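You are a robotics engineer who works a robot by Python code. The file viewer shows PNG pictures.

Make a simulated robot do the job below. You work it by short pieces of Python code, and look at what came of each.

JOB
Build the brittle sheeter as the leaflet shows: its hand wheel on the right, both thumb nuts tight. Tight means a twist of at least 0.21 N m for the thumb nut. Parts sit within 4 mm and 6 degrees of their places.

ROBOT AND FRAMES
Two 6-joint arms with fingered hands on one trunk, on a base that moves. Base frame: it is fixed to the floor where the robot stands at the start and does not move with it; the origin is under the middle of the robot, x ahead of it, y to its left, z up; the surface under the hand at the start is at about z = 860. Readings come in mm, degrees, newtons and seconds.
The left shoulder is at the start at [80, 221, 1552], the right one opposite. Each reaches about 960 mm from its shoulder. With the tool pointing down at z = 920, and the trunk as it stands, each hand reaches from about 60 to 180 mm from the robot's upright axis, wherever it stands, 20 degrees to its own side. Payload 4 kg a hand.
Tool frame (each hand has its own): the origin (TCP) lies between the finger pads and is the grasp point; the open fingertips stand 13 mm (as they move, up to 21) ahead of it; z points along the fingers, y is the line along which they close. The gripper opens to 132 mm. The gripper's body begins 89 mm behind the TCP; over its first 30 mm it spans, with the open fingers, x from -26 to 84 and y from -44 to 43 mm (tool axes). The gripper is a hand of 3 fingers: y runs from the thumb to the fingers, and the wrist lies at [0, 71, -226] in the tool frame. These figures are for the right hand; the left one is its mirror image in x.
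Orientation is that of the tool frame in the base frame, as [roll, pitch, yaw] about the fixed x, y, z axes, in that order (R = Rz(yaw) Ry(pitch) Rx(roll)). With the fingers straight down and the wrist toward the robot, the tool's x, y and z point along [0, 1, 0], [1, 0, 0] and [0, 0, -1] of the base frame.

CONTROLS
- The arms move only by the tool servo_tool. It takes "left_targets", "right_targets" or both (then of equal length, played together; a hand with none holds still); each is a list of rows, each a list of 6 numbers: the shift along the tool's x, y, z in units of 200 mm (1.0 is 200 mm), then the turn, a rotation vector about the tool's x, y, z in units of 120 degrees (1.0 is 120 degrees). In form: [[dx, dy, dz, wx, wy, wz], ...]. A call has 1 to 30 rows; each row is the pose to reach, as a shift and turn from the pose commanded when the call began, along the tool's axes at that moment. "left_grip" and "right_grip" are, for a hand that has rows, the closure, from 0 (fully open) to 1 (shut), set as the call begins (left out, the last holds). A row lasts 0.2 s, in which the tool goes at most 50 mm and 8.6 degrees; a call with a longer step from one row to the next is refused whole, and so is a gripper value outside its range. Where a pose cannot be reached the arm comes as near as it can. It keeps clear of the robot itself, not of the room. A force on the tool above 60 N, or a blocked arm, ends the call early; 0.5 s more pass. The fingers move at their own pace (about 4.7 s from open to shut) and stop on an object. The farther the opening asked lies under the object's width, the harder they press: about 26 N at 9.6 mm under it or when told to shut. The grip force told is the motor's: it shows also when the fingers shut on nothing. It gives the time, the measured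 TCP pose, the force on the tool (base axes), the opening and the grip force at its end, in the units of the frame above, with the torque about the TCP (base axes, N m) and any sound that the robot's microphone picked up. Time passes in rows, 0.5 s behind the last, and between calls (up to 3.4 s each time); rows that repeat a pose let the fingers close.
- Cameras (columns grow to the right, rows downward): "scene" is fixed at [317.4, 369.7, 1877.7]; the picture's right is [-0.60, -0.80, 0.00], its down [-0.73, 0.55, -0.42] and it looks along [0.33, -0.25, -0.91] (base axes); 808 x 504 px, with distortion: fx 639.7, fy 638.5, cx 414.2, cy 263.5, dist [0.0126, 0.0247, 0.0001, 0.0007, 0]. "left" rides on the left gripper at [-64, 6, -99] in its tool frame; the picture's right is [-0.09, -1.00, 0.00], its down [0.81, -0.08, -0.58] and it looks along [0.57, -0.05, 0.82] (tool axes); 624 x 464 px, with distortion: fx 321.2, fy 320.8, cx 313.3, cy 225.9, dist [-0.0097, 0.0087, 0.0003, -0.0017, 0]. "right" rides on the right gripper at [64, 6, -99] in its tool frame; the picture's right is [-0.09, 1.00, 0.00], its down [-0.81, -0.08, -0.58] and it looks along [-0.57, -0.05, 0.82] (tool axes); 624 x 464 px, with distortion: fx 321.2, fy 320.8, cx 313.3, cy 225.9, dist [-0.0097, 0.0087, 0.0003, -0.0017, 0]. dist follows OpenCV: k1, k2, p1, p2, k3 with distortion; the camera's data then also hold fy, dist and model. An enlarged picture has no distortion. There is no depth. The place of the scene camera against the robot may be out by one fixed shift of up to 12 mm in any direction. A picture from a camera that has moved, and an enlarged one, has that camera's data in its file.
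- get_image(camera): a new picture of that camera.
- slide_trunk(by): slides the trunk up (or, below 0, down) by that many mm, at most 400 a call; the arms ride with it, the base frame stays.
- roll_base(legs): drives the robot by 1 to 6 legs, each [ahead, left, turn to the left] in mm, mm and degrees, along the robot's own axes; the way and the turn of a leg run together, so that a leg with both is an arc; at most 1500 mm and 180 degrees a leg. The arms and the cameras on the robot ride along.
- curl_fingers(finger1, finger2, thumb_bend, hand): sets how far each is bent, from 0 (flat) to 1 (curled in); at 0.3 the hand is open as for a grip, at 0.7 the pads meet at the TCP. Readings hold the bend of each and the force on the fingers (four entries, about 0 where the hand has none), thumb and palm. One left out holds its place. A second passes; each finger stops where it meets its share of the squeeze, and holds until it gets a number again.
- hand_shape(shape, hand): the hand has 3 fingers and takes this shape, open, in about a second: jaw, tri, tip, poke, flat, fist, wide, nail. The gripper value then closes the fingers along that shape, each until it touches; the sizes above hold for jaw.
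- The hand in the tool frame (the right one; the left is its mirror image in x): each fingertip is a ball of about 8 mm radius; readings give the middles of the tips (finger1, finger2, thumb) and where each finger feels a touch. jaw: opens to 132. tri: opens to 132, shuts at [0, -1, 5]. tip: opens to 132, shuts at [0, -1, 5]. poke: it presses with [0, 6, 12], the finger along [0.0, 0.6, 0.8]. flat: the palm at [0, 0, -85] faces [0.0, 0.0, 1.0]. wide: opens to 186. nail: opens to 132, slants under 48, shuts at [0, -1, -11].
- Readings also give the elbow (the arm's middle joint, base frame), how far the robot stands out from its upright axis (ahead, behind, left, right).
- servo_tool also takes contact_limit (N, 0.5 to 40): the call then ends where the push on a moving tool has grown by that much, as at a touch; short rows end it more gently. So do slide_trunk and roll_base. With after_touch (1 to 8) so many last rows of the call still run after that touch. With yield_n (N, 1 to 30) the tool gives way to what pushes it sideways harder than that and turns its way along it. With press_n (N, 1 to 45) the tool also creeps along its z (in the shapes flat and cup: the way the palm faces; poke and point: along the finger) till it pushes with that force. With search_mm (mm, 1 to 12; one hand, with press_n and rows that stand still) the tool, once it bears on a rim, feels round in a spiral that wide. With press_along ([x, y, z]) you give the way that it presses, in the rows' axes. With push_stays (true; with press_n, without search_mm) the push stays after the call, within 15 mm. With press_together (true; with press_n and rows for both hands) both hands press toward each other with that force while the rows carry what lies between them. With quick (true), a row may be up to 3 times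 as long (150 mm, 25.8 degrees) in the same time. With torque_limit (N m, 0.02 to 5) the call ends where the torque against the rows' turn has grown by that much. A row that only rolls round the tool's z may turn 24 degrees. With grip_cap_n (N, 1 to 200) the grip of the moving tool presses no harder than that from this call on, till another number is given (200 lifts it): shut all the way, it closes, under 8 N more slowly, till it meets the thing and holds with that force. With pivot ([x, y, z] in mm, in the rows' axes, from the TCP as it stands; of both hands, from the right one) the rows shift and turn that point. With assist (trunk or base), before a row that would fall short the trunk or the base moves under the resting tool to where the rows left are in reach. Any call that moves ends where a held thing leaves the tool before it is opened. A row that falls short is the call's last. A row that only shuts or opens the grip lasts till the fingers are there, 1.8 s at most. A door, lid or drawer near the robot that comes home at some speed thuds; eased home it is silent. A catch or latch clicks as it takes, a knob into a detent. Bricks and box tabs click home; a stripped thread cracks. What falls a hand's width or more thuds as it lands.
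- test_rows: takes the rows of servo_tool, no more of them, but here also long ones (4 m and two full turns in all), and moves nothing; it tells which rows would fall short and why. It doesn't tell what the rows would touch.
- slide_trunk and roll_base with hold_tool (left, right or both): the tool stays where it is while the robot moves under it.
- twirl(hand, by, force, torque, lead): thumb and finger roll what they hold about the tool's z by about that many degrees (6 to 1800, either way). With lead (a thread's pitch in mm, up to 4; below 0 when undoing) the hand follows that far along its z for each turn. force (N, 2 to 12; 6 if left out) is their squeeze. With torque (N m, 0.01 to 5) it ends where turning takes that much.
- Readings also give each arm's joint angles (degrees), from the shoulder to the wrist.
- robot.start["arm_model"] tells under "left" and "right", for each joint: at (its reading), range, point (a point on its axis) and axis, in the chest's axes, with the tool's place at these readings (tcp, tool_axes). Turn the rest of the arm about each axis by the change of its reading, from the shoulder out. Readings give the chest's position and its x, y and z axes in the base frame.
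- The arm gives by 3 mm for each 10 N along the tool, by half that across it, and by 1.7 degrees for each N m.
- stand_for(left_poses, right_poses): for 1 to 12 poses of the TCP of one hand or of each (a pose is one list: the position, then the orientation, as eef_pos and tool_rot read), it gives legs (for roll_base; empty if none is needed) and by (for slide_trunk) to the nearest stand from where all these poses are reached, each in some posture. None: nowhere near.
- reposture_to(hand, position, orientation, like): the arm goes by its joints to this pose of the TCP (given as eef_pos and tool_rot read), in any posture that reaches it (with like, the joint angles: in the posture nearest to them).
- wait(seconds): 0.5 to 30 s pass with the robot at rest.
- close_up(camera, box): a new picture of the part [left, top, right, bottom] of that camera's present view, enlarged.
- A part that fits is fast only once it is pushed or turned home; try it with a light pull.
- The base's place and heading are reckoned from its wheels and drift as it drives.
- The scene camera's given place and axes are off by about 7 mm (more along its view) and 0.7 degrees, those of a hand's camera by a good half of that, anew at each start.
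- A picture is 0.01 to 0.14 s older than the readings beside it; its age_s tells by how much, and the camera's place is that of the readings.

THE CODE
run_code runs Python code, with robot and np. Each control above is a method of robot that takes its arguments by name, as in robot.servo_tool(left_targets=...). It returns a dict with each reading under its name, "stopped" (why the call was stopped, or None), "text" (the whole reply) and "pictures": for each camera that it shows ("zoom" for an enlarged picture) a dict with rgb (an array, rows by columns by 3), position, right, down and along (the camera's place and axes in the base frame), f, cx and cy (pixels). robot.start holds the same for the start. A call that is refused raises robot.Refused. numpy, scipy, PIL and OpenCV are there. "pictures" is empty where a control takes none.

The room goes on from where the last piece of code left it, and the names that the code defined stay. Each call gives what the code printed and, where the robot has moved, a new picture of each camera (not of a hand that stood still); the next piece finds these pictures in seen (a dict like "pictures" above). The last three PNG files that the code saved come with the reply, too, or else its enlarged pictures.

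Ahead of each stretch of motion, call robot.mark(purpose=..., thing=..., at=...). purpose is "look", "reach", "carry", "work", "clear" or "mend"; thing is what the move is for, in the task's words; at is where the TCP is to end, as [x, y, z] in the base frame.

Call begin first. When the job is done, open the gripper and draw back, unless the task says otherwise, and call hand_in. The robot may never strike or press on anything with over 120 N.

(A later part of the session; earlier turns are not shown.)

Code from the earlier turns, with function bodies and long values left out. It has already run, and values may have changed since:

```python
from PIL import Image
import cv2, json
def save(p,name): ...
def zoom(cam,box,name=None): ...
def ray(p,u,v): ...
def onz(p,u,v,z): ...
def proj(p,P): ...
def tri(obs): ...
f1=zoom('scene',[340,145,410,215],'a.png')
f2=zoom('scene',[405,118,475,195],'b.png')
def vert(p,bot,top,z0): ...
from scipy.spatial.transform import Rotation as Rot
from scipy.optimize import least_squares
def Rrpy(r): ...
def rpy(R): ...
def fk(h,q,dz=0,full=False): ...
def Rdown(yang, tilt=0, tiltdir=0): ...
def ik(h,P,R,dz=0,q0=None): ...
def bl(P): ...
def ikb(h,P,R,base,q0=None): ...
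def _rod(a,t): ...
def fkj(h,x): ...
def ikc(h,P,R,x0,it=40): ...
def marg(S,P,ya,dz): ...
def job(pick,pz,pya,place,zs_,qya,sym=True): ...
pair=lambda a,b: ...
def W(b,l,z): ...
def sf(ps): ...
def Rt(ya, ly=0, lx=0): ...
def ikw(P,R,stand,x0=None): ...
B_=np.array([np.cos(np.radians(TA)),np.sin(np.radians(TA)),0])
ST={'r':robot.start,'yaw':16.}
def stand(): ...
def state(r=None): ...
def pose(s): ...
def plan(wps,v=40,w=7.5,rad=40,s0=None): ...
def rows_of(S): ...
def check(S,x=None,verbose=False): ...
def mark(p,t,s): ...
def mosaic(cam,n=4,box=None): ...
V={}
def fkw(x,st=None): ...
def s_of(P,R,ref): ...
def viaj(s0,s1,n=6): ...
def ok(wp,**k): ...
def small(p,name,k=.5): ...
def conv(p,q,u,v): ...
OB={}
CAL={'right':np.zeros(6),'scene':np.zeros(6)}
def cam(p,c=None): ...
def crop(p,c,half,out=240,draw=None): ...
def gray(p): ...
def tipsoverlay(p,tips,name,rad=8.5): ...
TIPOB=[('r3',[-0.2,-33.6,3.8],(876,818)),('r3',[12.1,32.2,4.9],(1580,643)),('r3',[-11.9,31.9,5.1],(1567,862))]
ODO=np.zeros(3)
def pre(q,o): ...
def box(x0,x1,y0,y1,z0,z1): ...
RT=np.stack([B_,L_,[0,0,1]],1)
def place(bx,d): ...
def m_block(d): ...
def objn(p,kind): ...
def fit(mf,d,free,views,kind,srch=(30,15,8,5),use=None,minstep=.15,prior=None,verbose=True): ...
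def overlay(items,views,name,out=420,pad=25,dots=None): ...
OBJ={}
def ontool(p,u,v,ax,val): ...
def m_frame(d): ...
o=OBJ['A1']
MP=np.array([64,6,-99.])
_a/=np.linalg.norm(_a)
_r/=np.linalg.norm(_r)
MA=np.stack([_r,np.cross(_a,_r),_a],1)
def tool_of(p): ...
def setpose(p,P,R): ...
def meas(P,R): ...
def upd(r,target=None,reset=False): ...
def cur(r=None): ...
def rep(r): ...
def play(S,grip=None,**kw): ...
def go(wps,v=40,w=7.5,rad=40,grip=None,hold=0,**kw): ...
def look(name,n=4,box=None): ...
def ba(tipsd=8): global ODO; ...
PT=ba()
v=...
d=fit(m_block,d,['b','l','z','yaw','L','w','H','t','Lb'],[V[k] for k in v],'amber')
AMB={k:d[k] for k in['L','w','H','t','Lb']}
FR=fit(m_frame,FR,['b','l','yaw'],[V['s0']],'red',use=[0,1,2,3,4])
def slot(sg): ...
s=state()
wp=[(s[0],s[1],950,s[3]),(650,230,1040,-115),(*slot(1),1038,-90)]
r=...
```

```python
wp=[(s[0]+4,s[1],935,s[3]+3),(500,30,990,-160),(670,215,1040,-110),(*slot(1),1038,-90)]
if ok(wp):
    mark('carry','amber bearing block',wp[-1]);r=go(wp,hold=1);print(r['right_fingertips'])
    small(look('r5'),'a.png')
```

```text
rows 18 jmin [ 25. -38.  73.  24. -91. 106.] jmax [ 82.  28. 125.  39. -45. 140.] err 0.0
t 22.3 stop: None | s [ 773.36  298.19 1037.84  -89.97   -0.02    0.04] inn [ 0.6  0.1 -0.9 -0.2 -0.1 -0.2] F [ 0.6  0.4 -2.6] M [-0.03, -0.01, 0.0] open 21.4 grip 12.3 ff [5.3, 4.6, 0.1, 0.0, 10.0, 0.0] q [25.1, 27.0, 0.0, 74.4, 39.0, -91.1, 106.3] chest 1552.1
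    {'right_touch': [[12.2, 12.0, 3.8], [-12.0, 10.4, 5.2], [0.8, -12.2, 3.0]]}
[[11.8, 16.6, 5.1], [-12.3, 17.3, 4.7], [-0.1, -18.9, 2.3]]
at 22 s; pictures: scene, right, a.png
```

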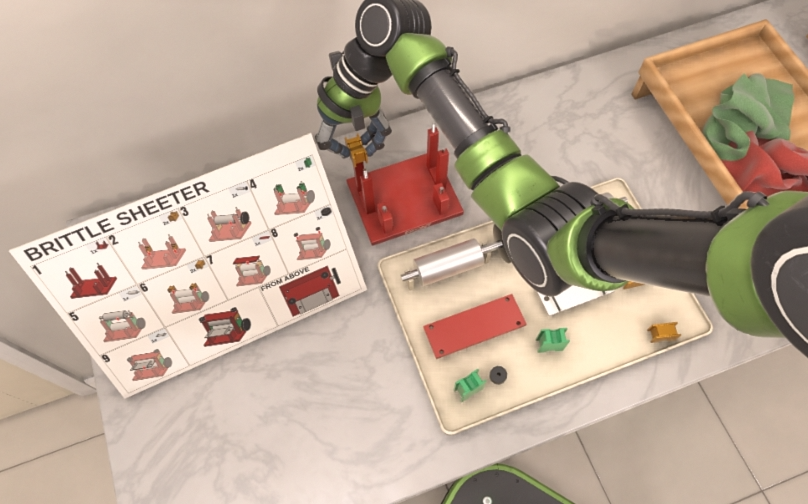

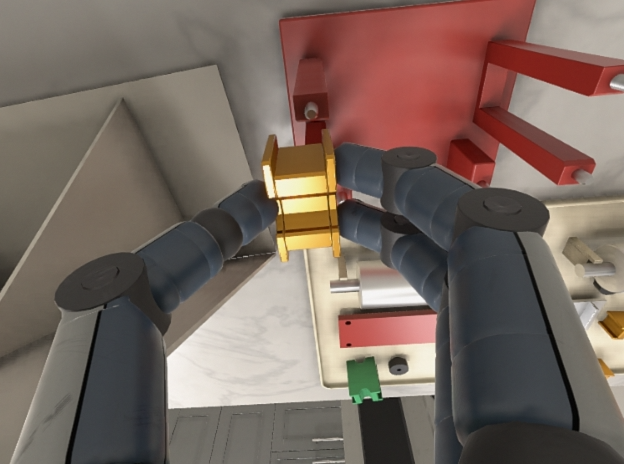

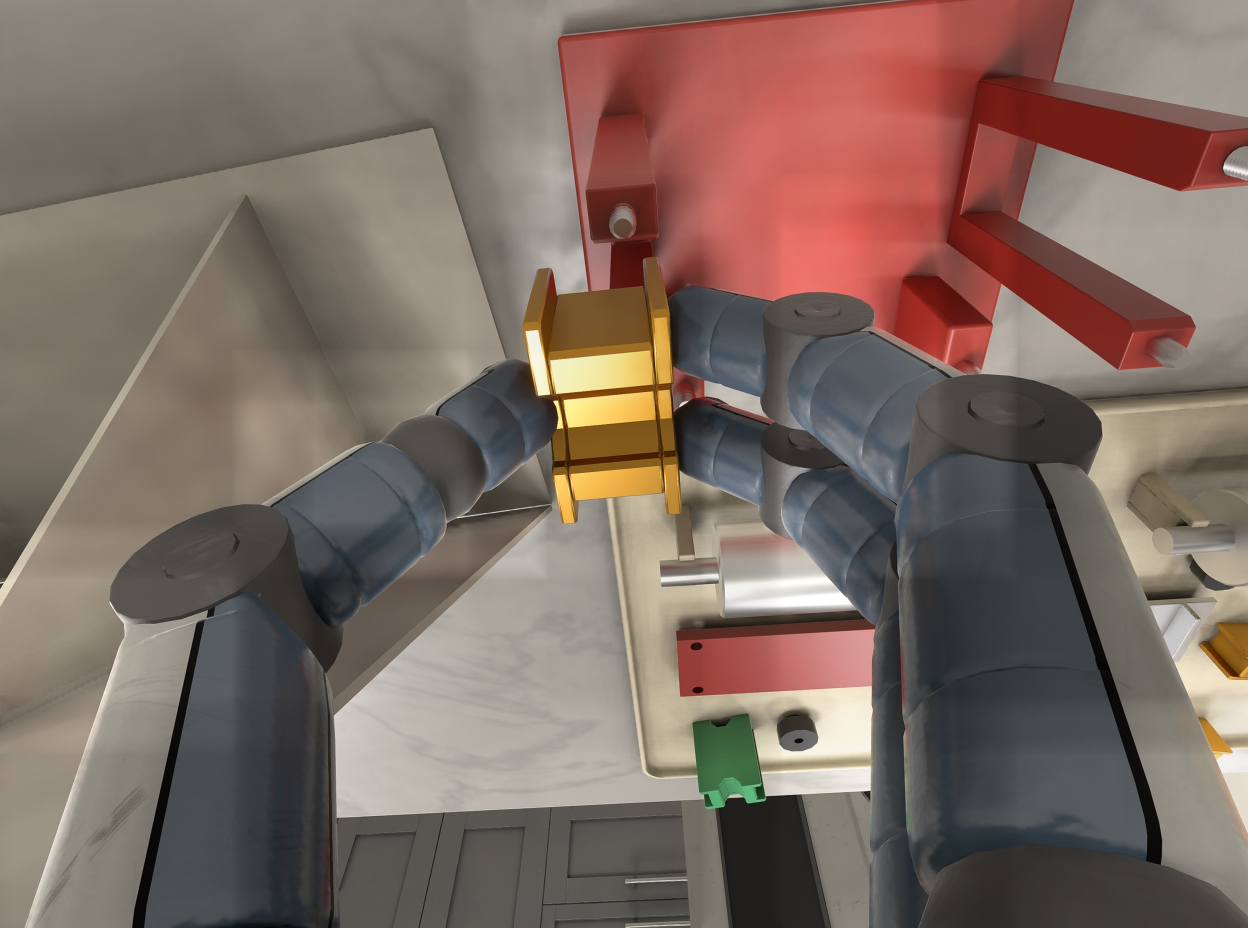

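```python
for n,uv in dict(pBL=(623,228),pFR=(1178,356),cBL=(559,37),lBL=(697,646),lFL=(698,690),N2=(799,741)).items(): OB['r5',n]=np.array(uv)*2+.5
for n,(p,u,v) in dict(pBL=(f1,270,52),pFR=(f2,426,202),cBL=(f1,196,250)).items(): OB['s0',n]=np.array(conv(p,V['s0'],u,v))
tiles=[[],[]]
for i,v in enumerate(['r5','s0']):
    for n in ['pBL','pFR','cBL','lBL','lFL','N2']:
        im,_=crop(V[v],OB[v,n],40 if i==0 else 20,200);cv2.drawMarker(im,(100,100),(0,255,255),cv2.MARKER_CROSS,14,1);tiles[i].append(im)
Image.fromarray(np.vstack([np.hstack(t) for t in tiles])).save('c.png')
PT=ba()
for n in['pBL','pFR','cBL']: print(n,bl(PT[n]))
V['s5']=mosaic('scene',6,[320,110,480,250])
FR=fit(m_frame,FR,['b','l','z','yaw','x1','y1','H','pw','pd','X','Y'],[V['s0'],V['r5']],'red',use=[0,1,2,3,4])
d5=fit(m_frame,FR,['b','l','z','yaw'],[V['r5']],'red',use=[0,1,2,3,4])
s=state();hb=dict(AMB,b=s[0],l=s[1],z=s[2]-20.3,yaw=0,rx=0,ry=0)
for vs in ([V['r5']],[V['r5'],V['s5']]): hb=fit(m_block,hb,['b','l','z','yaw','rx','ry'],vs,'amber')
overlay([m_frame(FR),m_block(hb)],[V['r5']],'a.png',1000);overlay([m_block(hb),m_frame(FR)],[V['r5'],V['s5']],'b.png',600);
```

```text
{'right': array([2.15, 4.02, 0.67, 0.06, 0.15, 0.35]), 'scene': array([14.6 ,  0.04,  0.17, -0.21,  0.26,  0.56])} [-5.63 -5.49 -0.56] sd [0.54 0.54 1.17 0.13 0.11 0.13 3.39 5.92 2.47 0.31 0.18 0.12 0.74 0.66
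 0.13]
rms 0.5253095711495901 {} tips [-0.39  7.98 -1.96 -6.78 -2.92  1.07]
{'r0': [0.07, 0.04, 0.09, -0.02, 0.03, 0.06], 'r1': [0.04, -0.36, 0.69, 0.06, 0.07, 0.0], 'r2': [0.32, -0.17, -0.25, -0.02, -0.0, 0.08], 'r3': [0.18, 0.6, 0.39, 0.0, 0.06, -0.06], 'r4': [-0.15, -0.06, -0.87, -0.07, -0.01, -0.05], 'r5': [-0.29, -0.01, -0.02, 0.07, -0.13, 0.02]}
pBL [792.81 294.8  994.67]
pFR [747.15 159.12 993.28]
cBL [825.62 313.81 872.21]
{'b': 770.14, 'l': 227.08, 'z': 875.77, 'yaw': -0.64, 'x1': 54.24, 'y1': 87.22, 'H': 109.16, 'pw': 15.6, 'pd': 12.63, 'X': 22.42, 'Y': 68.06} n [235, 193] med px 0.19
{'b': 770.14, 'l': 227.03, 'z': 875.99, 'yaw': -0.65} n [192] med px 0.41
{'b': 772.44, 'l': 299.1, 'z': 1018.28, 'yaw': -0.03, 'rx': 0.9, 'ry': 0.28} n [148] med px 0.4
{'b': 772.41, 'l': 299.18, 'z': 1018.12, 'yaw': -0.04, 'rx': 1.03, 'ry': -0.08} n [156, 50] med px 0.86
at 22 s; pictures: c.png, a.png, b.png
```

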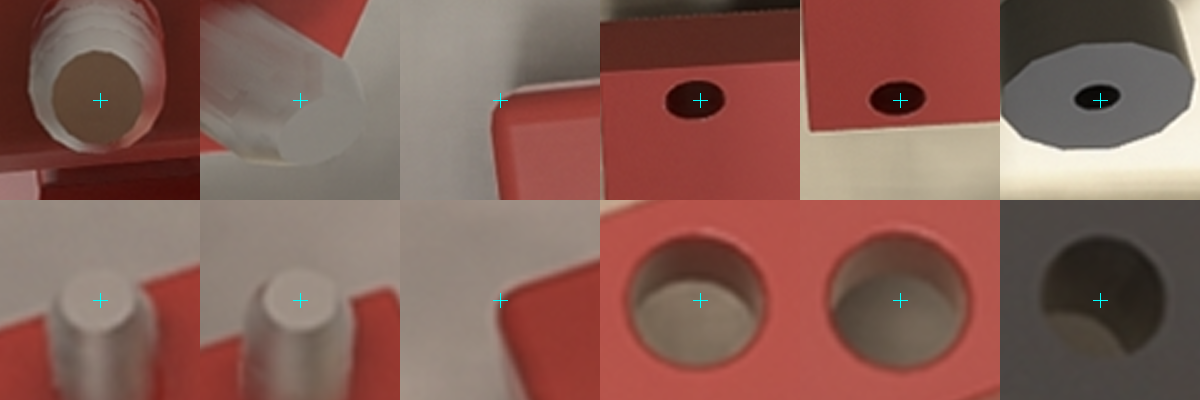

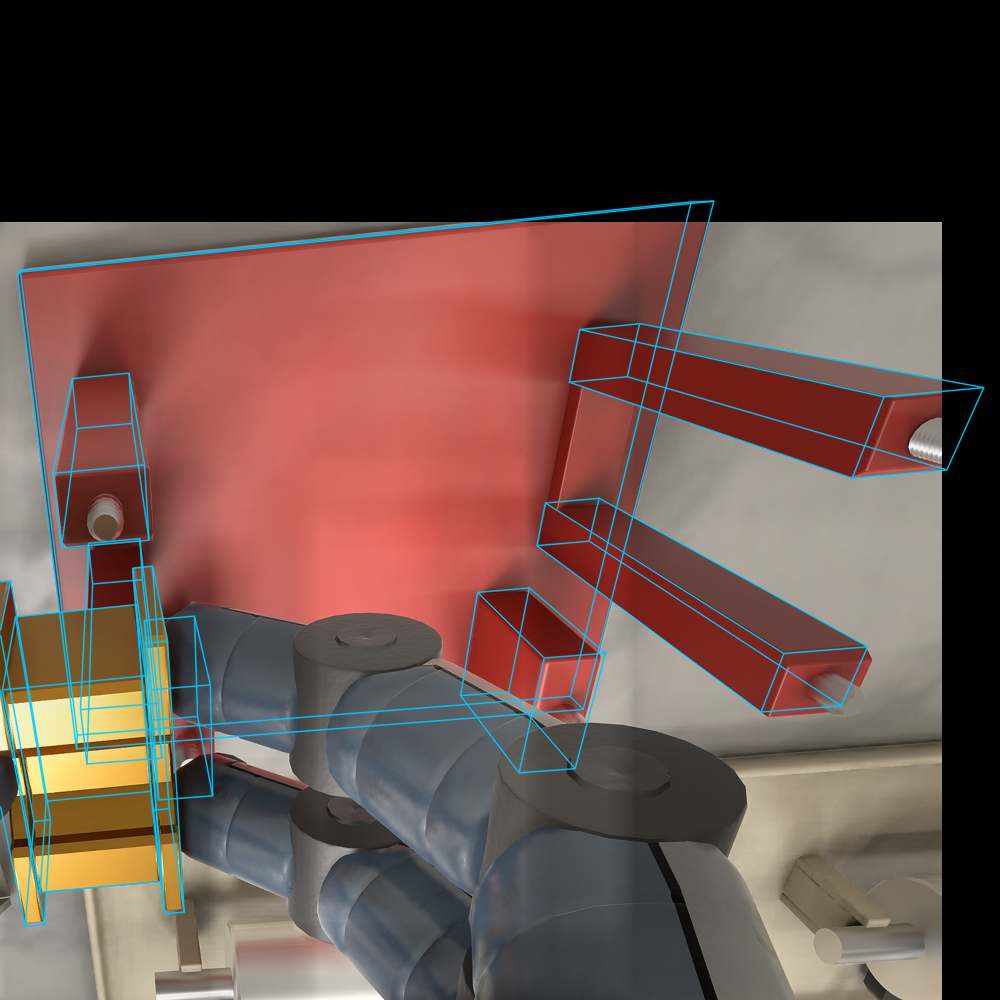

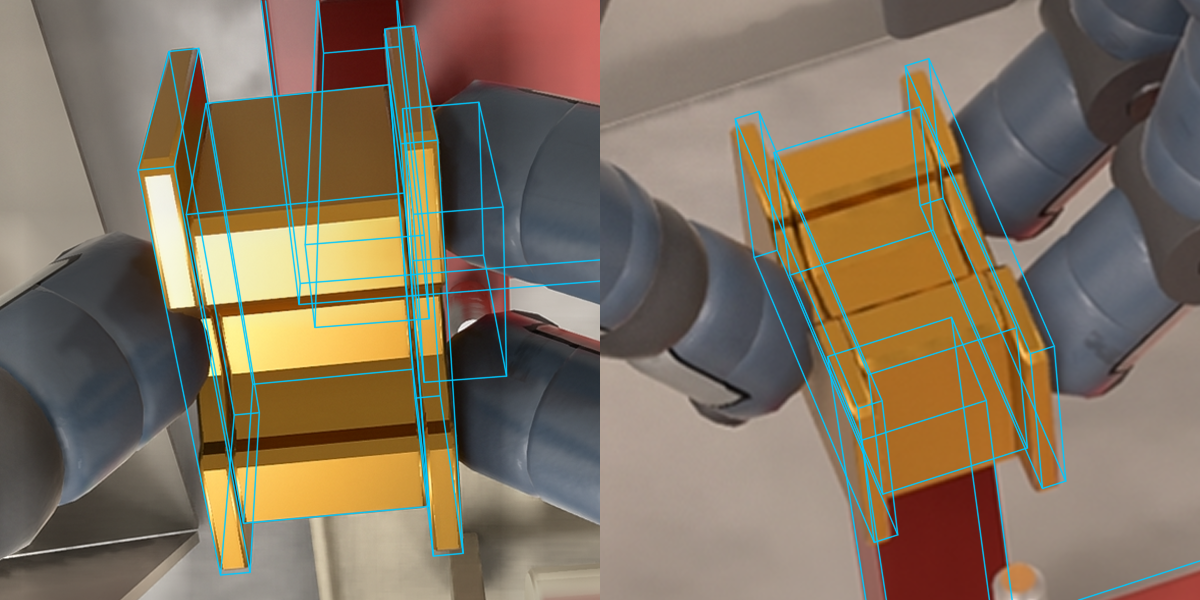

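```python
def opose(d): return W(d['b'],d['l'],d['z']),RT@Rot.from_euler('ZYX',[d['yaw'],d.get('ry',0),d.get('rx',0)],degrees=True).as_matrix()
def inhand(d):
    P,R=cur();Po,Ro=opose(d);return R.T@(Po-P),R.T@Ro
def tool_for(ih,b,l,z,yaw,ry=0,rx=0,ref=None):
    Po,Ro=opose(dict(b=b,l=l,z=z,yaw=yaw,ry=ry,rx=rx));R=Ro@ih[1].T;return s_of(Po-R@ih[0],R,state()[3] if ref is None else ref)
def held(ih,d):
    P,R=cur();p=bl(P+R@ih[0]);a=Rot.from_matrix(RT.T@R@ih[1]).as_euler('ZYX',degrees=True);return dict(d,b=p[0],l=p[1],z=p[2],yaw=a[0],ry=a[1],rx=a[2])
ih=inhand(hb);print(ih[0])
t=tool_for(ih,*slot(1),988.5,FR['yaw']);t0=t.copy();t0[2]+=20
mark('carry','amber bearing block',t);r=go([t0,t],v=15,hold=1)
look('r6');V['s6']=mosaic('scene',6,[320,110,480,250])
d6=fit(m_frame,FR,['b','l','z','yaw'],[V['r6']],'red',use=[0,1,2,3,4])
d6b=fit(m_frame,dict(FR,rx=0,ry=0),['b','l','z','yaw','rx','ry'],[V['r6']],'red',use=[0,1,2,3,4])
hb=fit(m_block,held(ih,hb),['b','l','z','yaw','rx','ry'],[V['r6']],'amber',srch=(8,5));print(inhand(hb)[0],slot(1))
overlay([m_block(hb),m_frame(d6)],[V['r6'],V['s6']],'b.png',700,60);
a=zoom('right',[230,90,380,280],'a.png')
```

```text
[-0.65 -1.02 19.89]
t 23.6 stop: None | s [ 771.44  294.64 1008.45  -90.54   -0.09    1.04] inn [-0.8  0.8  0.3  0.3  0.1 -0.2] F [-0.5 -0.4 -1.7] M [0.02, 0.0, 0.03] open 21.4 grip 11.8 ff [5.4, 4.6, 0.0, 0.0, 10.0, 0.0] q [25.1, 26.0, 0.0, 71.5, 38.2, -87.8, 104.1] chest 1552.1
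    {'right_touch': [[11.8, 11.0, 5.1], [-12.3, 10.4, 5.1], [-0.7, -12.0, 2.4]]}
{'b': 769.94, 'l': 226.38, 'z': 875.59, 'yaw': -0.71} n [192] med px 0.53
{'b': 770.0, 'l': 226.98, 'z': 875.83, 'yaw': -0.68, 'rx': 0.35, 'ry': -0.02} n [191] med px 0.28
{'b': 770.49, 'l': 295.27, 'z': 989.01, 'yaw': -0.59, 'rx': 0.04, 'ry': 0.07} n [145] med px 0.39
[-0.57 -0.98 19.73] [770.91 295.14]
at 24 s; pictures: scene, right, b.png, a.png
```

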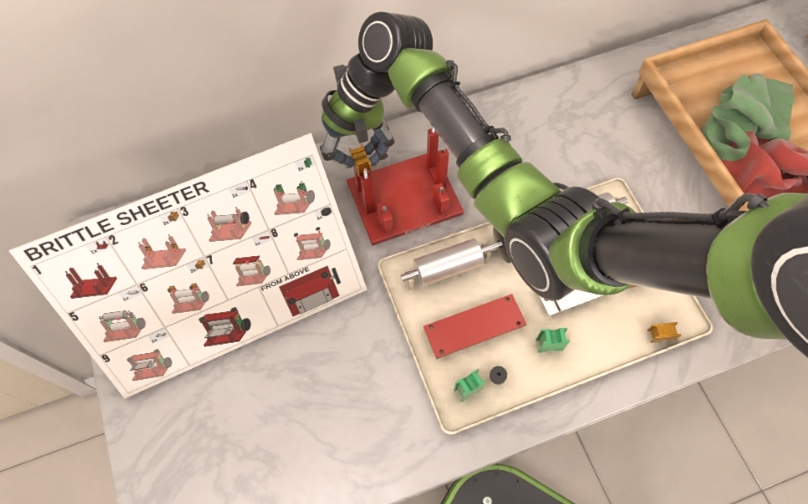

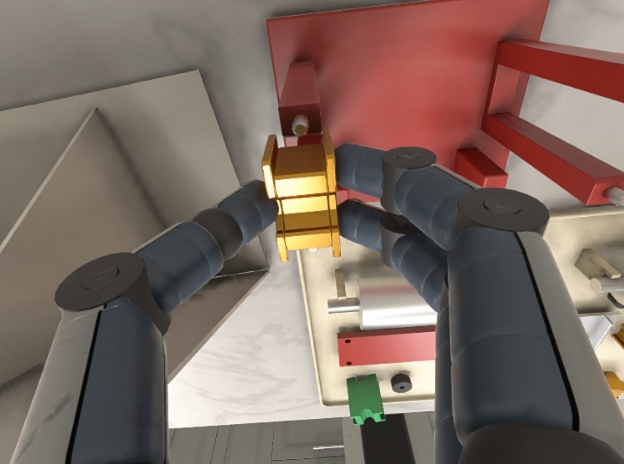

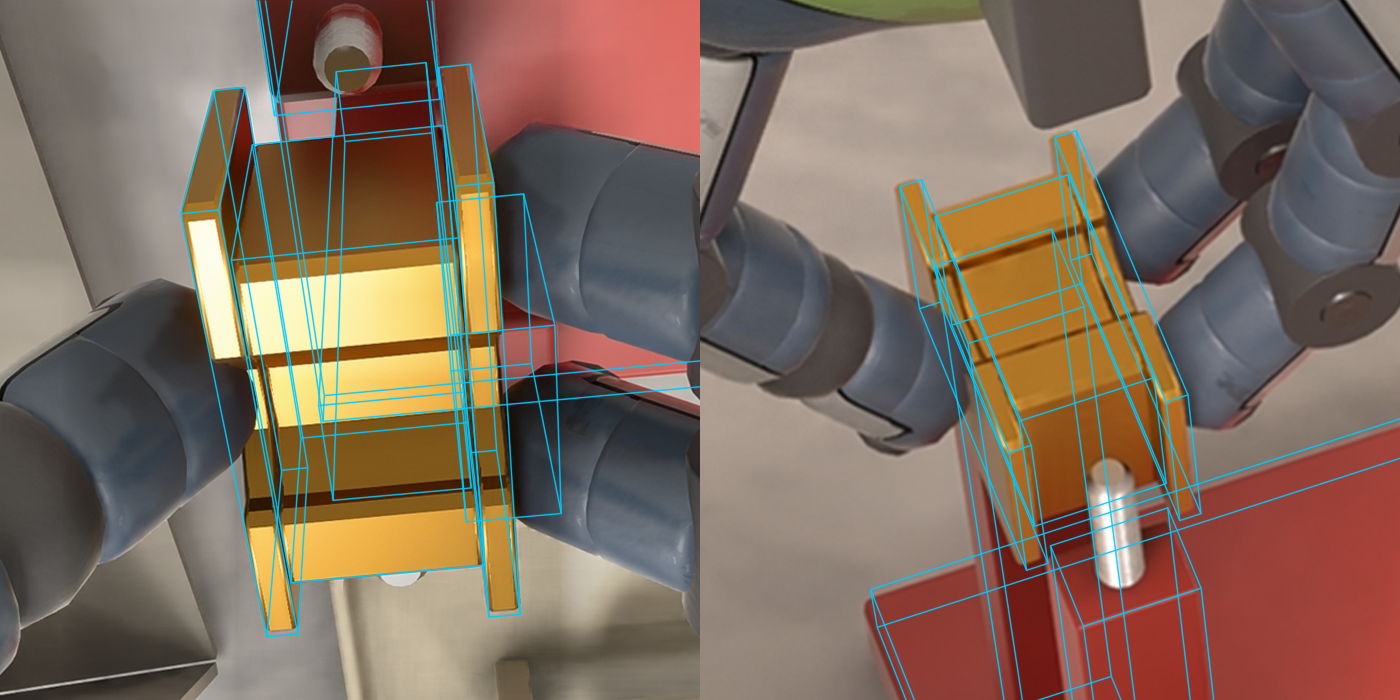

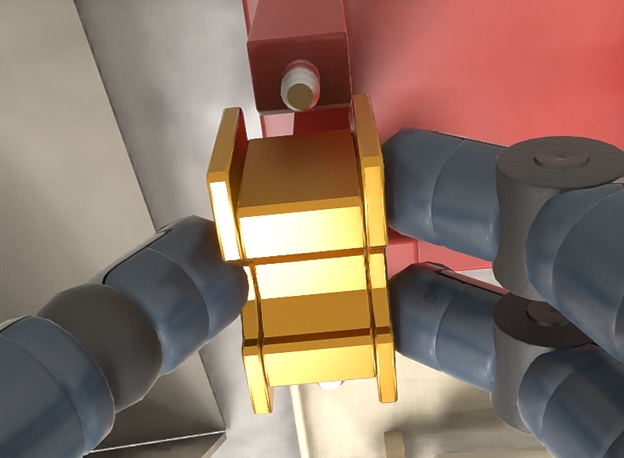

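```python
def plane(p,a,b):
    o,d1=ray(p,*a);_,d2=ray(p,*b);n=np.cross(d1,d2);return n/np.linalg.norm(n),o
s0=cam(V['s0']);n1,o1=plane(s0,conv(f1,s0,0,82),conv(f1,s0,150,507));n2,o2=plane(cam(V['r5']),(1104,1012),(676,1420))
for b in[620,700,757,771,785,820]:
    print(bl(np.linalg.solve(np.array([n1,n2,B_]),[n1@o1,n2@o2,b])))
def fpt(F,x,y,z):
    P,R=opose(F);return P+R@np.array([x,y,z])
def heightat(p,uv,P):
    o,d=ray(p,*uv);t=((P-o)[:2]@d[:2])/(d[:2]@d[:2]);return bl(o+t*d)
print('stud',heightat(s0,conv(f1,s0,331,179),fpt(FR,-FR['X'],FR['Y'],0)),heightat(s0,conv(f2,s0,361,33),fpt(FR,FR['X'],-FR['Y'],0)))
print('sill',heightat(s0,conv(f2,s0,357,329),fpt(FR,FR['X']-6.3,-FR['Y'],0)))
print('thumb joint',ontool(V['r5'],400,1110,0,13),'outer',ontool(V['r5'],222,1165,0,12), 'finger',ontool(V['r5'],2014,822,0,24),ontool(V['r5'],1636,622,0,22))
```

```text
[620.   354.25 885.69]
[ 700.    360.06 1026.62]
[ 757.    364.2  1127.03]
[ 771.    365.22 1151.69]
[ 785.    366.23 1176.35]
[ 820.    368.78 1238.  ]
stud [ 748.45  295.23 1006.22] [ 791.79  158.75 1007.05]
sill [785.47 158.77 879.93]
thumb joint [ 13.   -45.77 -46.77] outer [ 12.   -55.44 -49.16] finger [ 24.    41.86 -47.37] [ 22.    31.66 -15.43]
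at 24 s; pictures: none, as the robot has not moved
```

```python
def slot_target(F,sg,z,mix=.5):
    top=bl(fpt(F,0,sg*F['Y'],F['H']));P,R=opose(F);ax=bl(R[:,2]);return top+(z-top[2])*np.array([ax[0]*mix,ax[1]*mix,1])
ih=inhand(hb)
wp=[tool_for(ih,*slot_target(d6b,1,z),d6b['yaw']) for z in(987,972)]
mark('carry','amber bearing block',tool_for(ih,*slot_target(d6b,1,903),0))
r=go(wp,v=4,rad=1,contact_limit=3)
if not r['stopped']:
    r=go([tool_for(ih,*slot_target(d6b,1,903),d6b['yaw'])],v=10,contact_limit=4)
print(r['text'][:200])
a=zoom('right',[200,60,420,300],'a.png');a=zoom('scene',[320,130,420,230],'b.png')
```

```text
t 25.2 stop: None | s [771.46 294.03 991.81 -90.57   0.01   0.99] inn [ 0.7  1.5  0.4  0.2 -0.  -0.3] F [ 0.1 -0.1 -0.9] M [0.0, -0.02, 0.01] open 21.1 grip 11.9 ff [5.1, 4.9, 0.0, 0.0, 10.0, 0.0] q [25.2, 26.1, 0.0, 68.4, 38.4, -85.5, 102.2] chest 1552.1
    {'right_touch': [[11.9, 11.2, 5.5], [-10.7, 10.7, 5.0], [-0.4, -12.7, 3.7]]}
t 28.5 stop: None | s [771.25 293.85 922.78 -90.59   0.02   0.97] inn [-0.5 -0.7  0.2  0.3  0.1 -0.2] F [ 1.1  0.6 -1. ] M [0.01, 0.03, 0.0] open 21.2 grip 12.1 ff [4.7, 5.2, 0.1, 0.0, 10.3, 0.0] q [25.3, 28.1, 0.0, 53.6, 39.7, -75.7, 94.0] chest 1552.1
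    {'right_touch': [[11.8, 11.3, 5.5], [-11.1, 10.8, 5.0], [-0.7, -13.1, 3.8]]}
clock: 28.5
left_eef_pos: [586.1, 883.4, 1020.8]
left_tool_rot: [153.0, -9.4, 113.4]
left_ft_force: [-0.1, -0.2, -0.5]
left_moment: [0.02, -0.03, 0.03]
left_opening: 131.9
left_grip_force: 0.0
left_sh
at 28 s; pictures: scene, right, a.png, b.png
```

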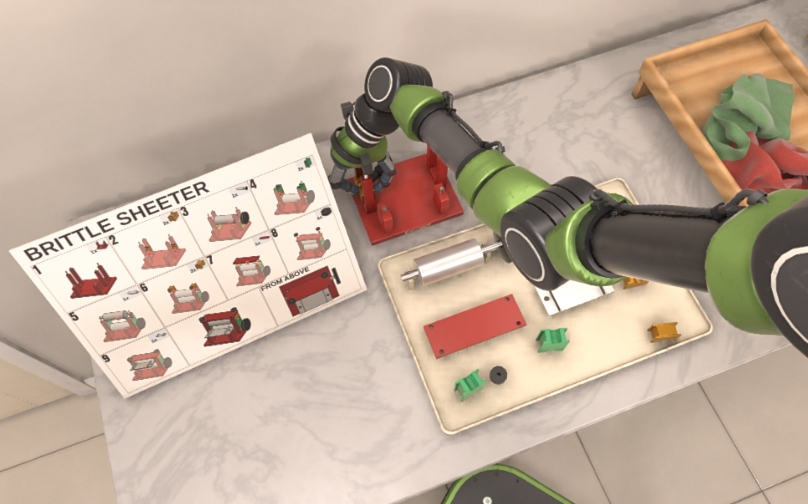

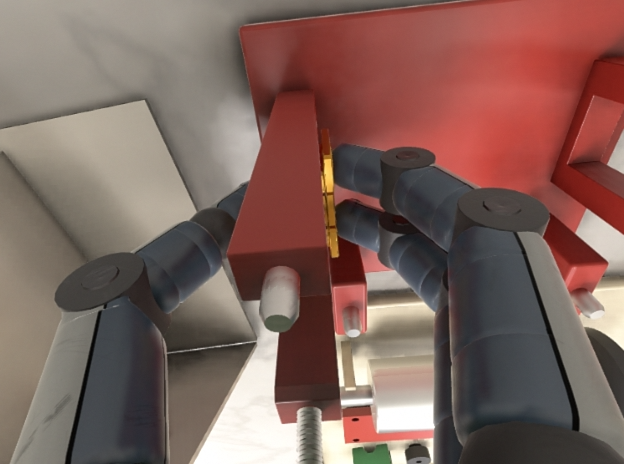

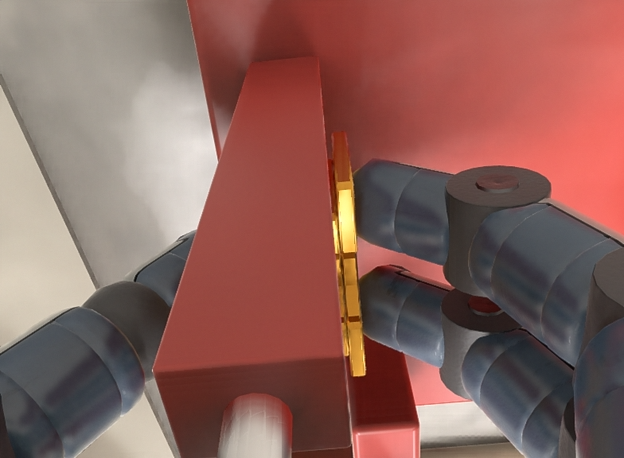

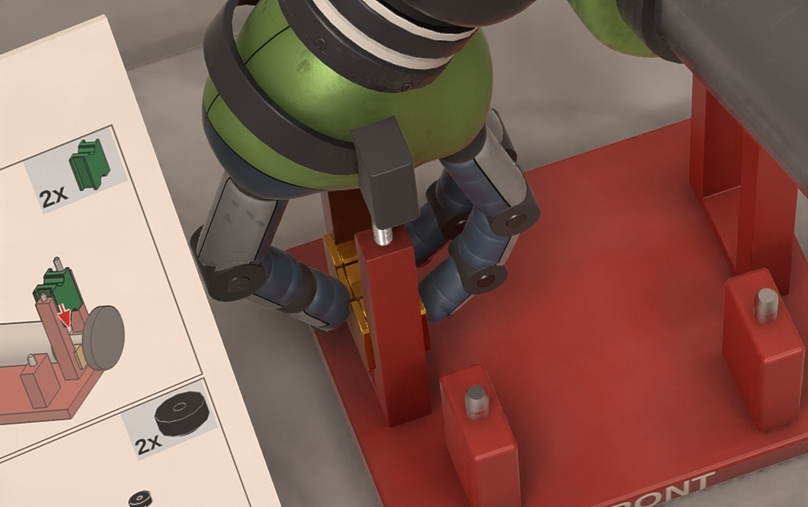

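```python
OBJ['A2']=fit(m_block,{**OBJ['A2'],**AMB},['b','l','z','yaw'],[V[k] for k in('s0','r2','r3','r4')],'amber')
o=OBJ['A2'];s=state();mark('clear','amber bearing block',(s[0],s[1],1035))
r=play([s],grip=0.70)
a=zoom('scene',[320,130,420,230],'b.png')
ya=o['yaw']+90-360
wp=[(s[0],s[1],1045,s[3]),(660,200,1040,-110),(o['b'],o['l'],945,ya),(o['b'],o['l'],884,ya)]
if ok(wp,rad=[20,60,30]):
    mark('reach','amber bearing block',wp[-1]);r=go(wp,rad=[20,60,30],hold=1)
    look('r7',4,[150,60,470,330]);d=fit(m_block,o,['b','l','z','yaw'],[V['r7']],'amber')
    a=zoom('scene',[335,130,435,230],'a.png')
```

```text
{'b': 457.1, 'l': -75.44, 'z': 864.11, 'yaw': 81.62} n [74, 118, 31, 105] med px 0.48
t 29.7 stop: None | s [771.14 293.73 922.88 -90.54   0.08   0.94] inn [-0.5 -0.6  0.5  0.2  0.3 -0.2] F [0.2 0.2 0.2] M [-0.02, -0.02, 0.05] open 39.9 grip 0.1 ff [0.1, 0.0, 0.1, 0.0, 0.0, 0.0] q [25.3, 28.0, 0.0, 53.7, 39.7, -75.7, 94.0] chest 1552.1
    {'left_mean force': [-0.07, -0.17, 0.05], 'right_mean force': [0.17, 0.19, -0.51]}
rows 20 jmin [ 25. -23.  55.  28. -93.  96.] jmax [ 86.  28. 119.  39. -55. 133.] err 0.0
t 34.7 stop: None | s [ 457.2   -74.98  884.29 -188.35    0.02    0.02] inn [ 0.5  2.2  1.4 -0.1  0.1 -0.1] F [-0.8  0.5 -0.2] M [0.0, 0.0, 0.05] open 40.3 grip 0.1 ff [0.0, 0.0, 0.0, 0.0, 0.1, 0.1] q [86.5, -21.5, 0.0, 104.8, 30.9, -55.2, 127.3] chest 1551.2
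{'b': 456.73, 'l': -77.01, 'z': 863.65, 'yaw': 81.58} n [190] med px 0.43
at 35 s; pictures: scene, right, b.png, a.png
```

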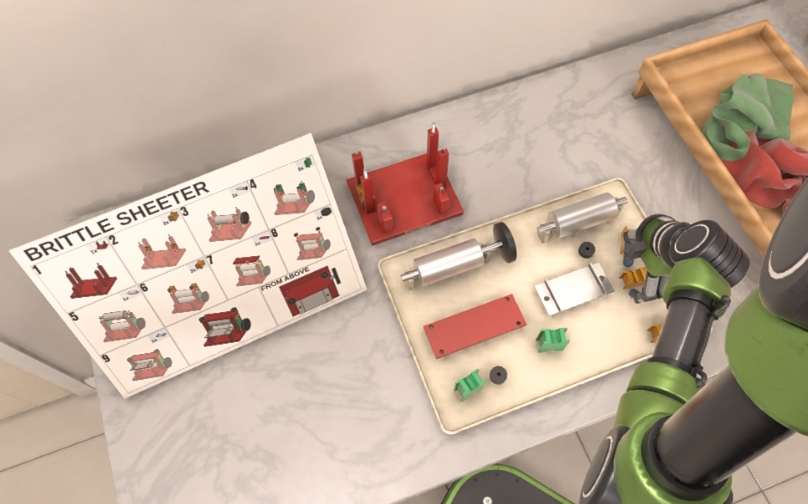

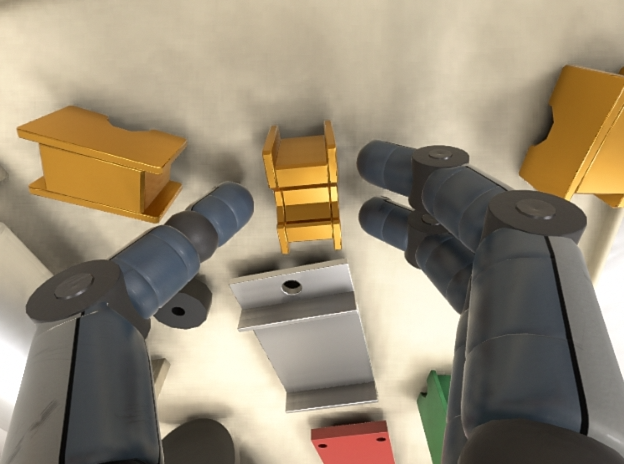

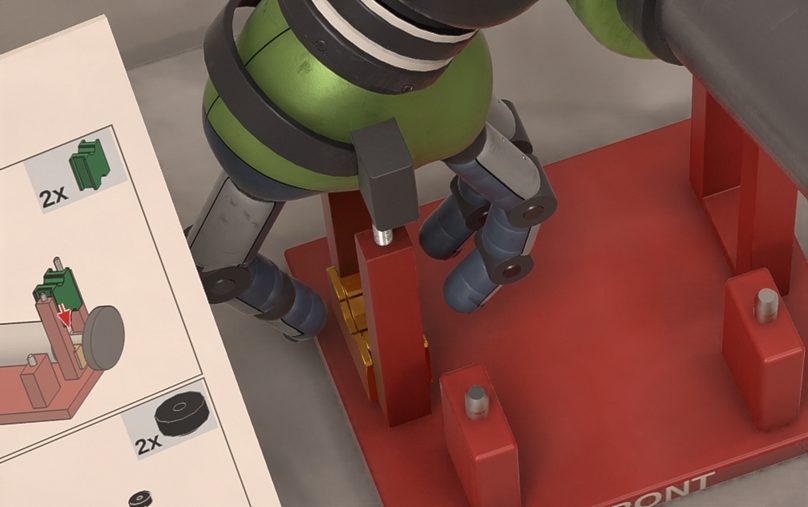

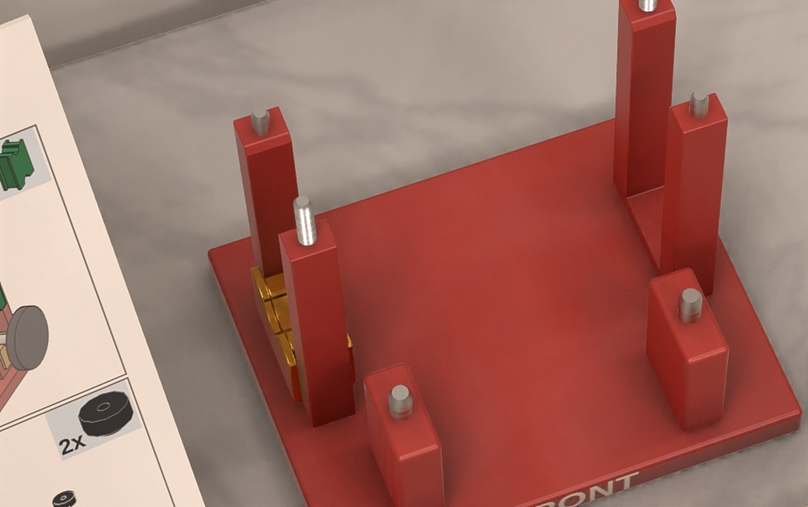

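```python
look('r7')
for n in['A3','A4']: OBJ[n]=fit(m_block,{**OBJ[n],**AMB},['b','l','z','yaw'],[V['s0'],V['r7']],'amber')
r=go([(d['b'],d['l'],d['z']+20.3,ya)],grip=1.0,hold=4,grip_cap_n=12)
look('g',4,[180,90,440,300]);hb=fit(m_block,dict(d,rx=0,ry=0),['b','l','z','yaw','rx','ry'],[V['g']],'amber');ih=inhand(hb);print(ih[0])
FR.update(b=770.05,l=226.7,z=875.8,yaw=-0.67)
s=state();t=tool_for(ih,*slot(-1),990,FR['yaw'],ref=-90);t0=t.copy();t0[2]+=35
wp=[(s[0]+3,s[1],940,s[3]),(670,110,1045,-112),t0,t]
if min(r['right_finger forces'][:2])>2 and ok(wp,rad=[30,60,12]):
    mark('carry','amber bearing block',t);r=go(wp,rad=[30,60,12],hold=1)
    look('r8');V['s8']=mosaic('scene',6,[330,100,490,250])
    d6b=fit(m_frame,dict(FR,rx=0,ry=0),['b','l','z','yaw','rx','ry'],[V['r8']],'red',use=[0,1,2,3,4])
    hb=fit(m_block,held(ih,hb),['b','l','z','yaw','rx','ry'],[V['r8']],'amber',srch=(10,6,5));print(inhand(hb)[0],slot_target(d6b,-1,985))
    a1=fit(m_block,dict(AMB,b=slot(1)[0],l=slot(1)[1],z=880,yaw=FR['yaw']),['b','l','z'],[V['r8'],V['s8']],'amber',srch=(10,6,5))
    overlay([m_block(hb),m_frame(d6b)],[V['r8'],V['s8']],'b.png',600,60);overlay([m_block(a1),m_frame(d6b)],[V['r8'],V['s8']],'a.png',500,30)
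```

```text
{'b': 354.55, 'l': -72.0, 'z': 863.78, 'yaw': 75.31} n [76, 106] med px 1.23
{'b': 522.17, 'l': -103.28, 'z': 862.99, 'yaw': -32.1} n [71, 192] med px 0.54
t 36.3 stop: None | s [ 456.93  -76.77  884.21 -188.35    0.02    0.02] inn [ 1.1  1.3  1.3 -0.1  0.1 -0.1] F [-0.9 -0.4  0.1] M [0.05, 0.01, -0.02] open 21.9 grip 11.7 ff [4.9, 5.8, 0.0, 0.0, 10.3, 0.0] q [86.9, -21.1, 0.0, 104.4, 31.2, -55.4, 126.8] chest 1551.1
    {'left_mean force': [-0.06, 0.06, -0.06], 'right_mean force': [-0.53, 0.2, 0.11], 'right_touch': [[12.3, 12.3, 5.1], [-11.2, 10.9, 5.0], [0.1, -12.2, 3.5]]}
{'b': 457.24, 'l': -76.4, 'z': 864.57, 'yaw': 81.18, 'rx': -0.18, 'ry': 0.04} n [179] med px 0.48
[-0.48 -0.24 19.81]
rows 41 jmin [  25.  -22.   69.  -41. -141.  -86.] jmax [ 86.  31. 117.  43. -58. 132.] err 0.0
right hand would fall short: row 13, 14, 15, 16, 17, 18, 19, 20, 21, 22, 23, 24, 25, 26, 27, 28, 29, 30 (row 13: joint 5 at its end (1 is at the shoulder); short by 9.0 mm and 11.0 degrees; another posture of the arm reaches the last pose; with assist the robot looks for a place from which the rows are in reach)
right fingertips at the last pose, as now bent (base frame): [[776.0, -38.0, 1005.0], [799.0, -45.0, 1005.0], [778.0, -75.0, 1007.0]]
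at 36 s; pictures: scene, right, 356_zoom.png, 357_zoom.png, 358_zoom.png
```

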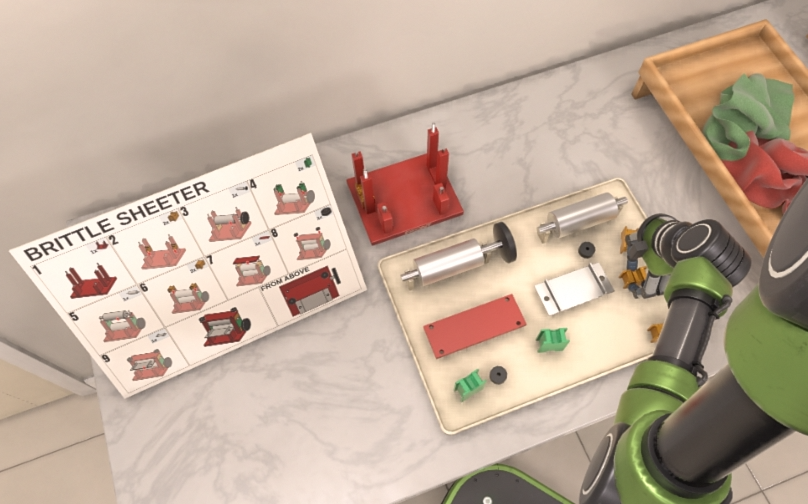

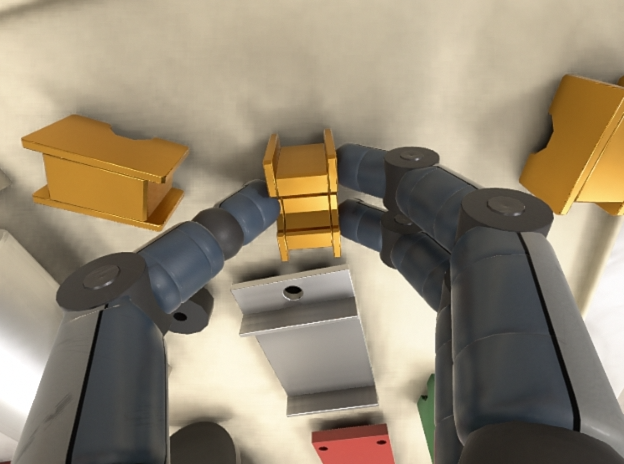

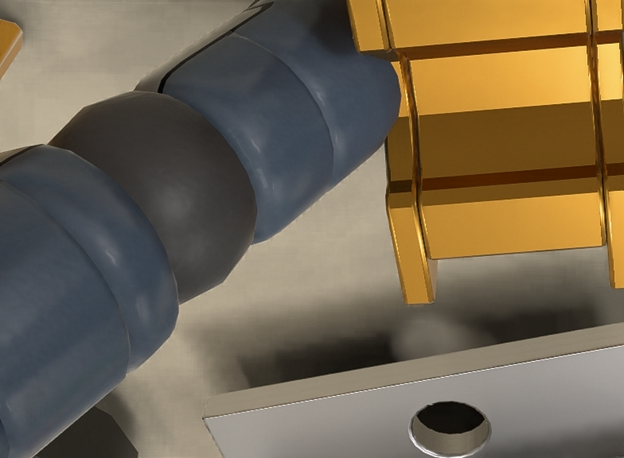

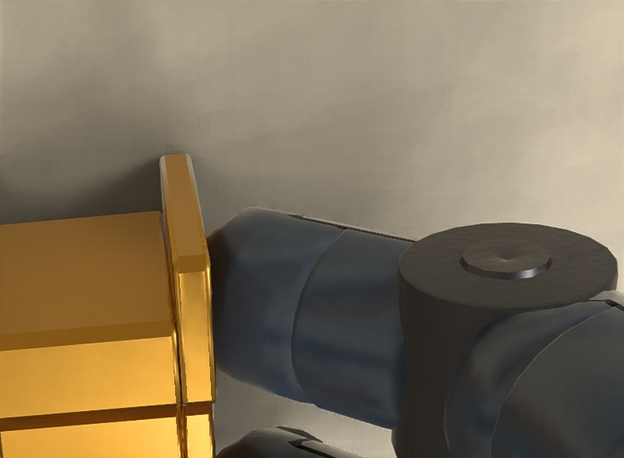

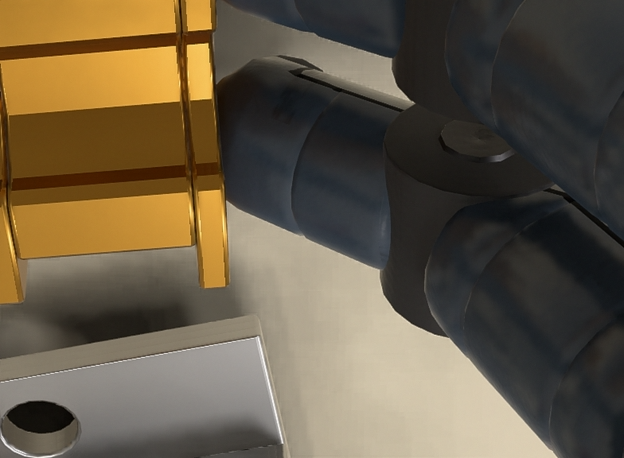

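```python
def flip(d): return dict(d,yaw=d['yaw']-180,rx=-d.get('rx',0),ry=-d.get('ry',0))
hb=flip(hb);ih=inhand(hb)
s=state();t=tool_for(ih,*slot(-1),990,FR['yaw'],ref=-90);t0=t.copy();t0[2]+=35;print(t)
wp=[(s[0]+3,s[1],940,s[3]),(670,110,1045,-112),t0,t]
if ok(wp,rad=[30,60,12]):
    mark('carry','amber bearing block',t);r=go(wp,rad=[30,60,12],hold=1)
    look('r8');V['s8']=mosaic('scene',6,[330,100,490,250])
    d6b=fit(m_frame,dict(FR,rx=0,ry=0),['b','l','z','yaw','rx','ry'],[V['r8']],'red',use=[0,1,2,3,4])
    hb=fit(m_block,held(ih,hb),['b','l','z','yaw','rx','ry'],[V['r8']],'amber',srch=(10,6,5));print(inhand(hb)[0],slot_target(d6b,-1,985))
    a1=fit(m_block,dict(AMB,b=slot(1)[0],l=slot(1)[1],z=880,yaw=FR['yaw']),['b','l','z'],[V['r8'],V['s8']],'amber',srch=(10,6,5))
    overlay([m_block(hb),m_frame(d6b)],[V['r8'],V['s8']],'b.png',600,60);overlay([m_block(a1),m_frame(d6b)],[V['r8'],V['s8']],'a.png',500,30)
```

```text
[ 769.73  158.47 1009.81  -90.18   -0.01    0.2 ]
rows 17 jmin [  40.  -22.   73.   28. -102.   94.] jmax [ 86.  25. 117.  41. -58. 132.] err 0.0
t 40.9 stop: None | s [ 769.76  158.35 1010.22  -90.25    0.01    0.23] inn [ 0.1 -0.7  2.3 -0.2  0.1  0.4] F [-0.8 -0.  -1.5] M [-0.03, 0.0, 0.02] open 21.5 grip 11.7 ff [4.8, 5.4, 0.1, 0.0, 10.2, 0.0] q [39.9, 24.0, 0.0, 74.9, 40.2, -98.3, 93.8] chest 1551.8
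    {'right_touch': [[11.7, 12.0, 4.8], [-11.4, 10.6, 4.9], [-0.1, -12.1, 2.9]]}
{'b': 770.02, 'l': 227.84, 'z': 875.87, 'yaw': -0.37, 'rx': -0.9, 'ry': -0.57} n [249] med px 0.58
{'b': 768.65, 'l': 158.9, 'z': 990.48, 'yaw': -0.7, 'rx': 0.94, 'ry': 0.11} n [149] med px 0.4
[-0.69 -0.76 20.15] [768.51 161.49 985.  ]
{'b': 769.41, 'l': 295.2, 'z': 882.22} n [58, 28] med px 0.35
at 41 s; pictures: scene, right, b.png, a.png
```

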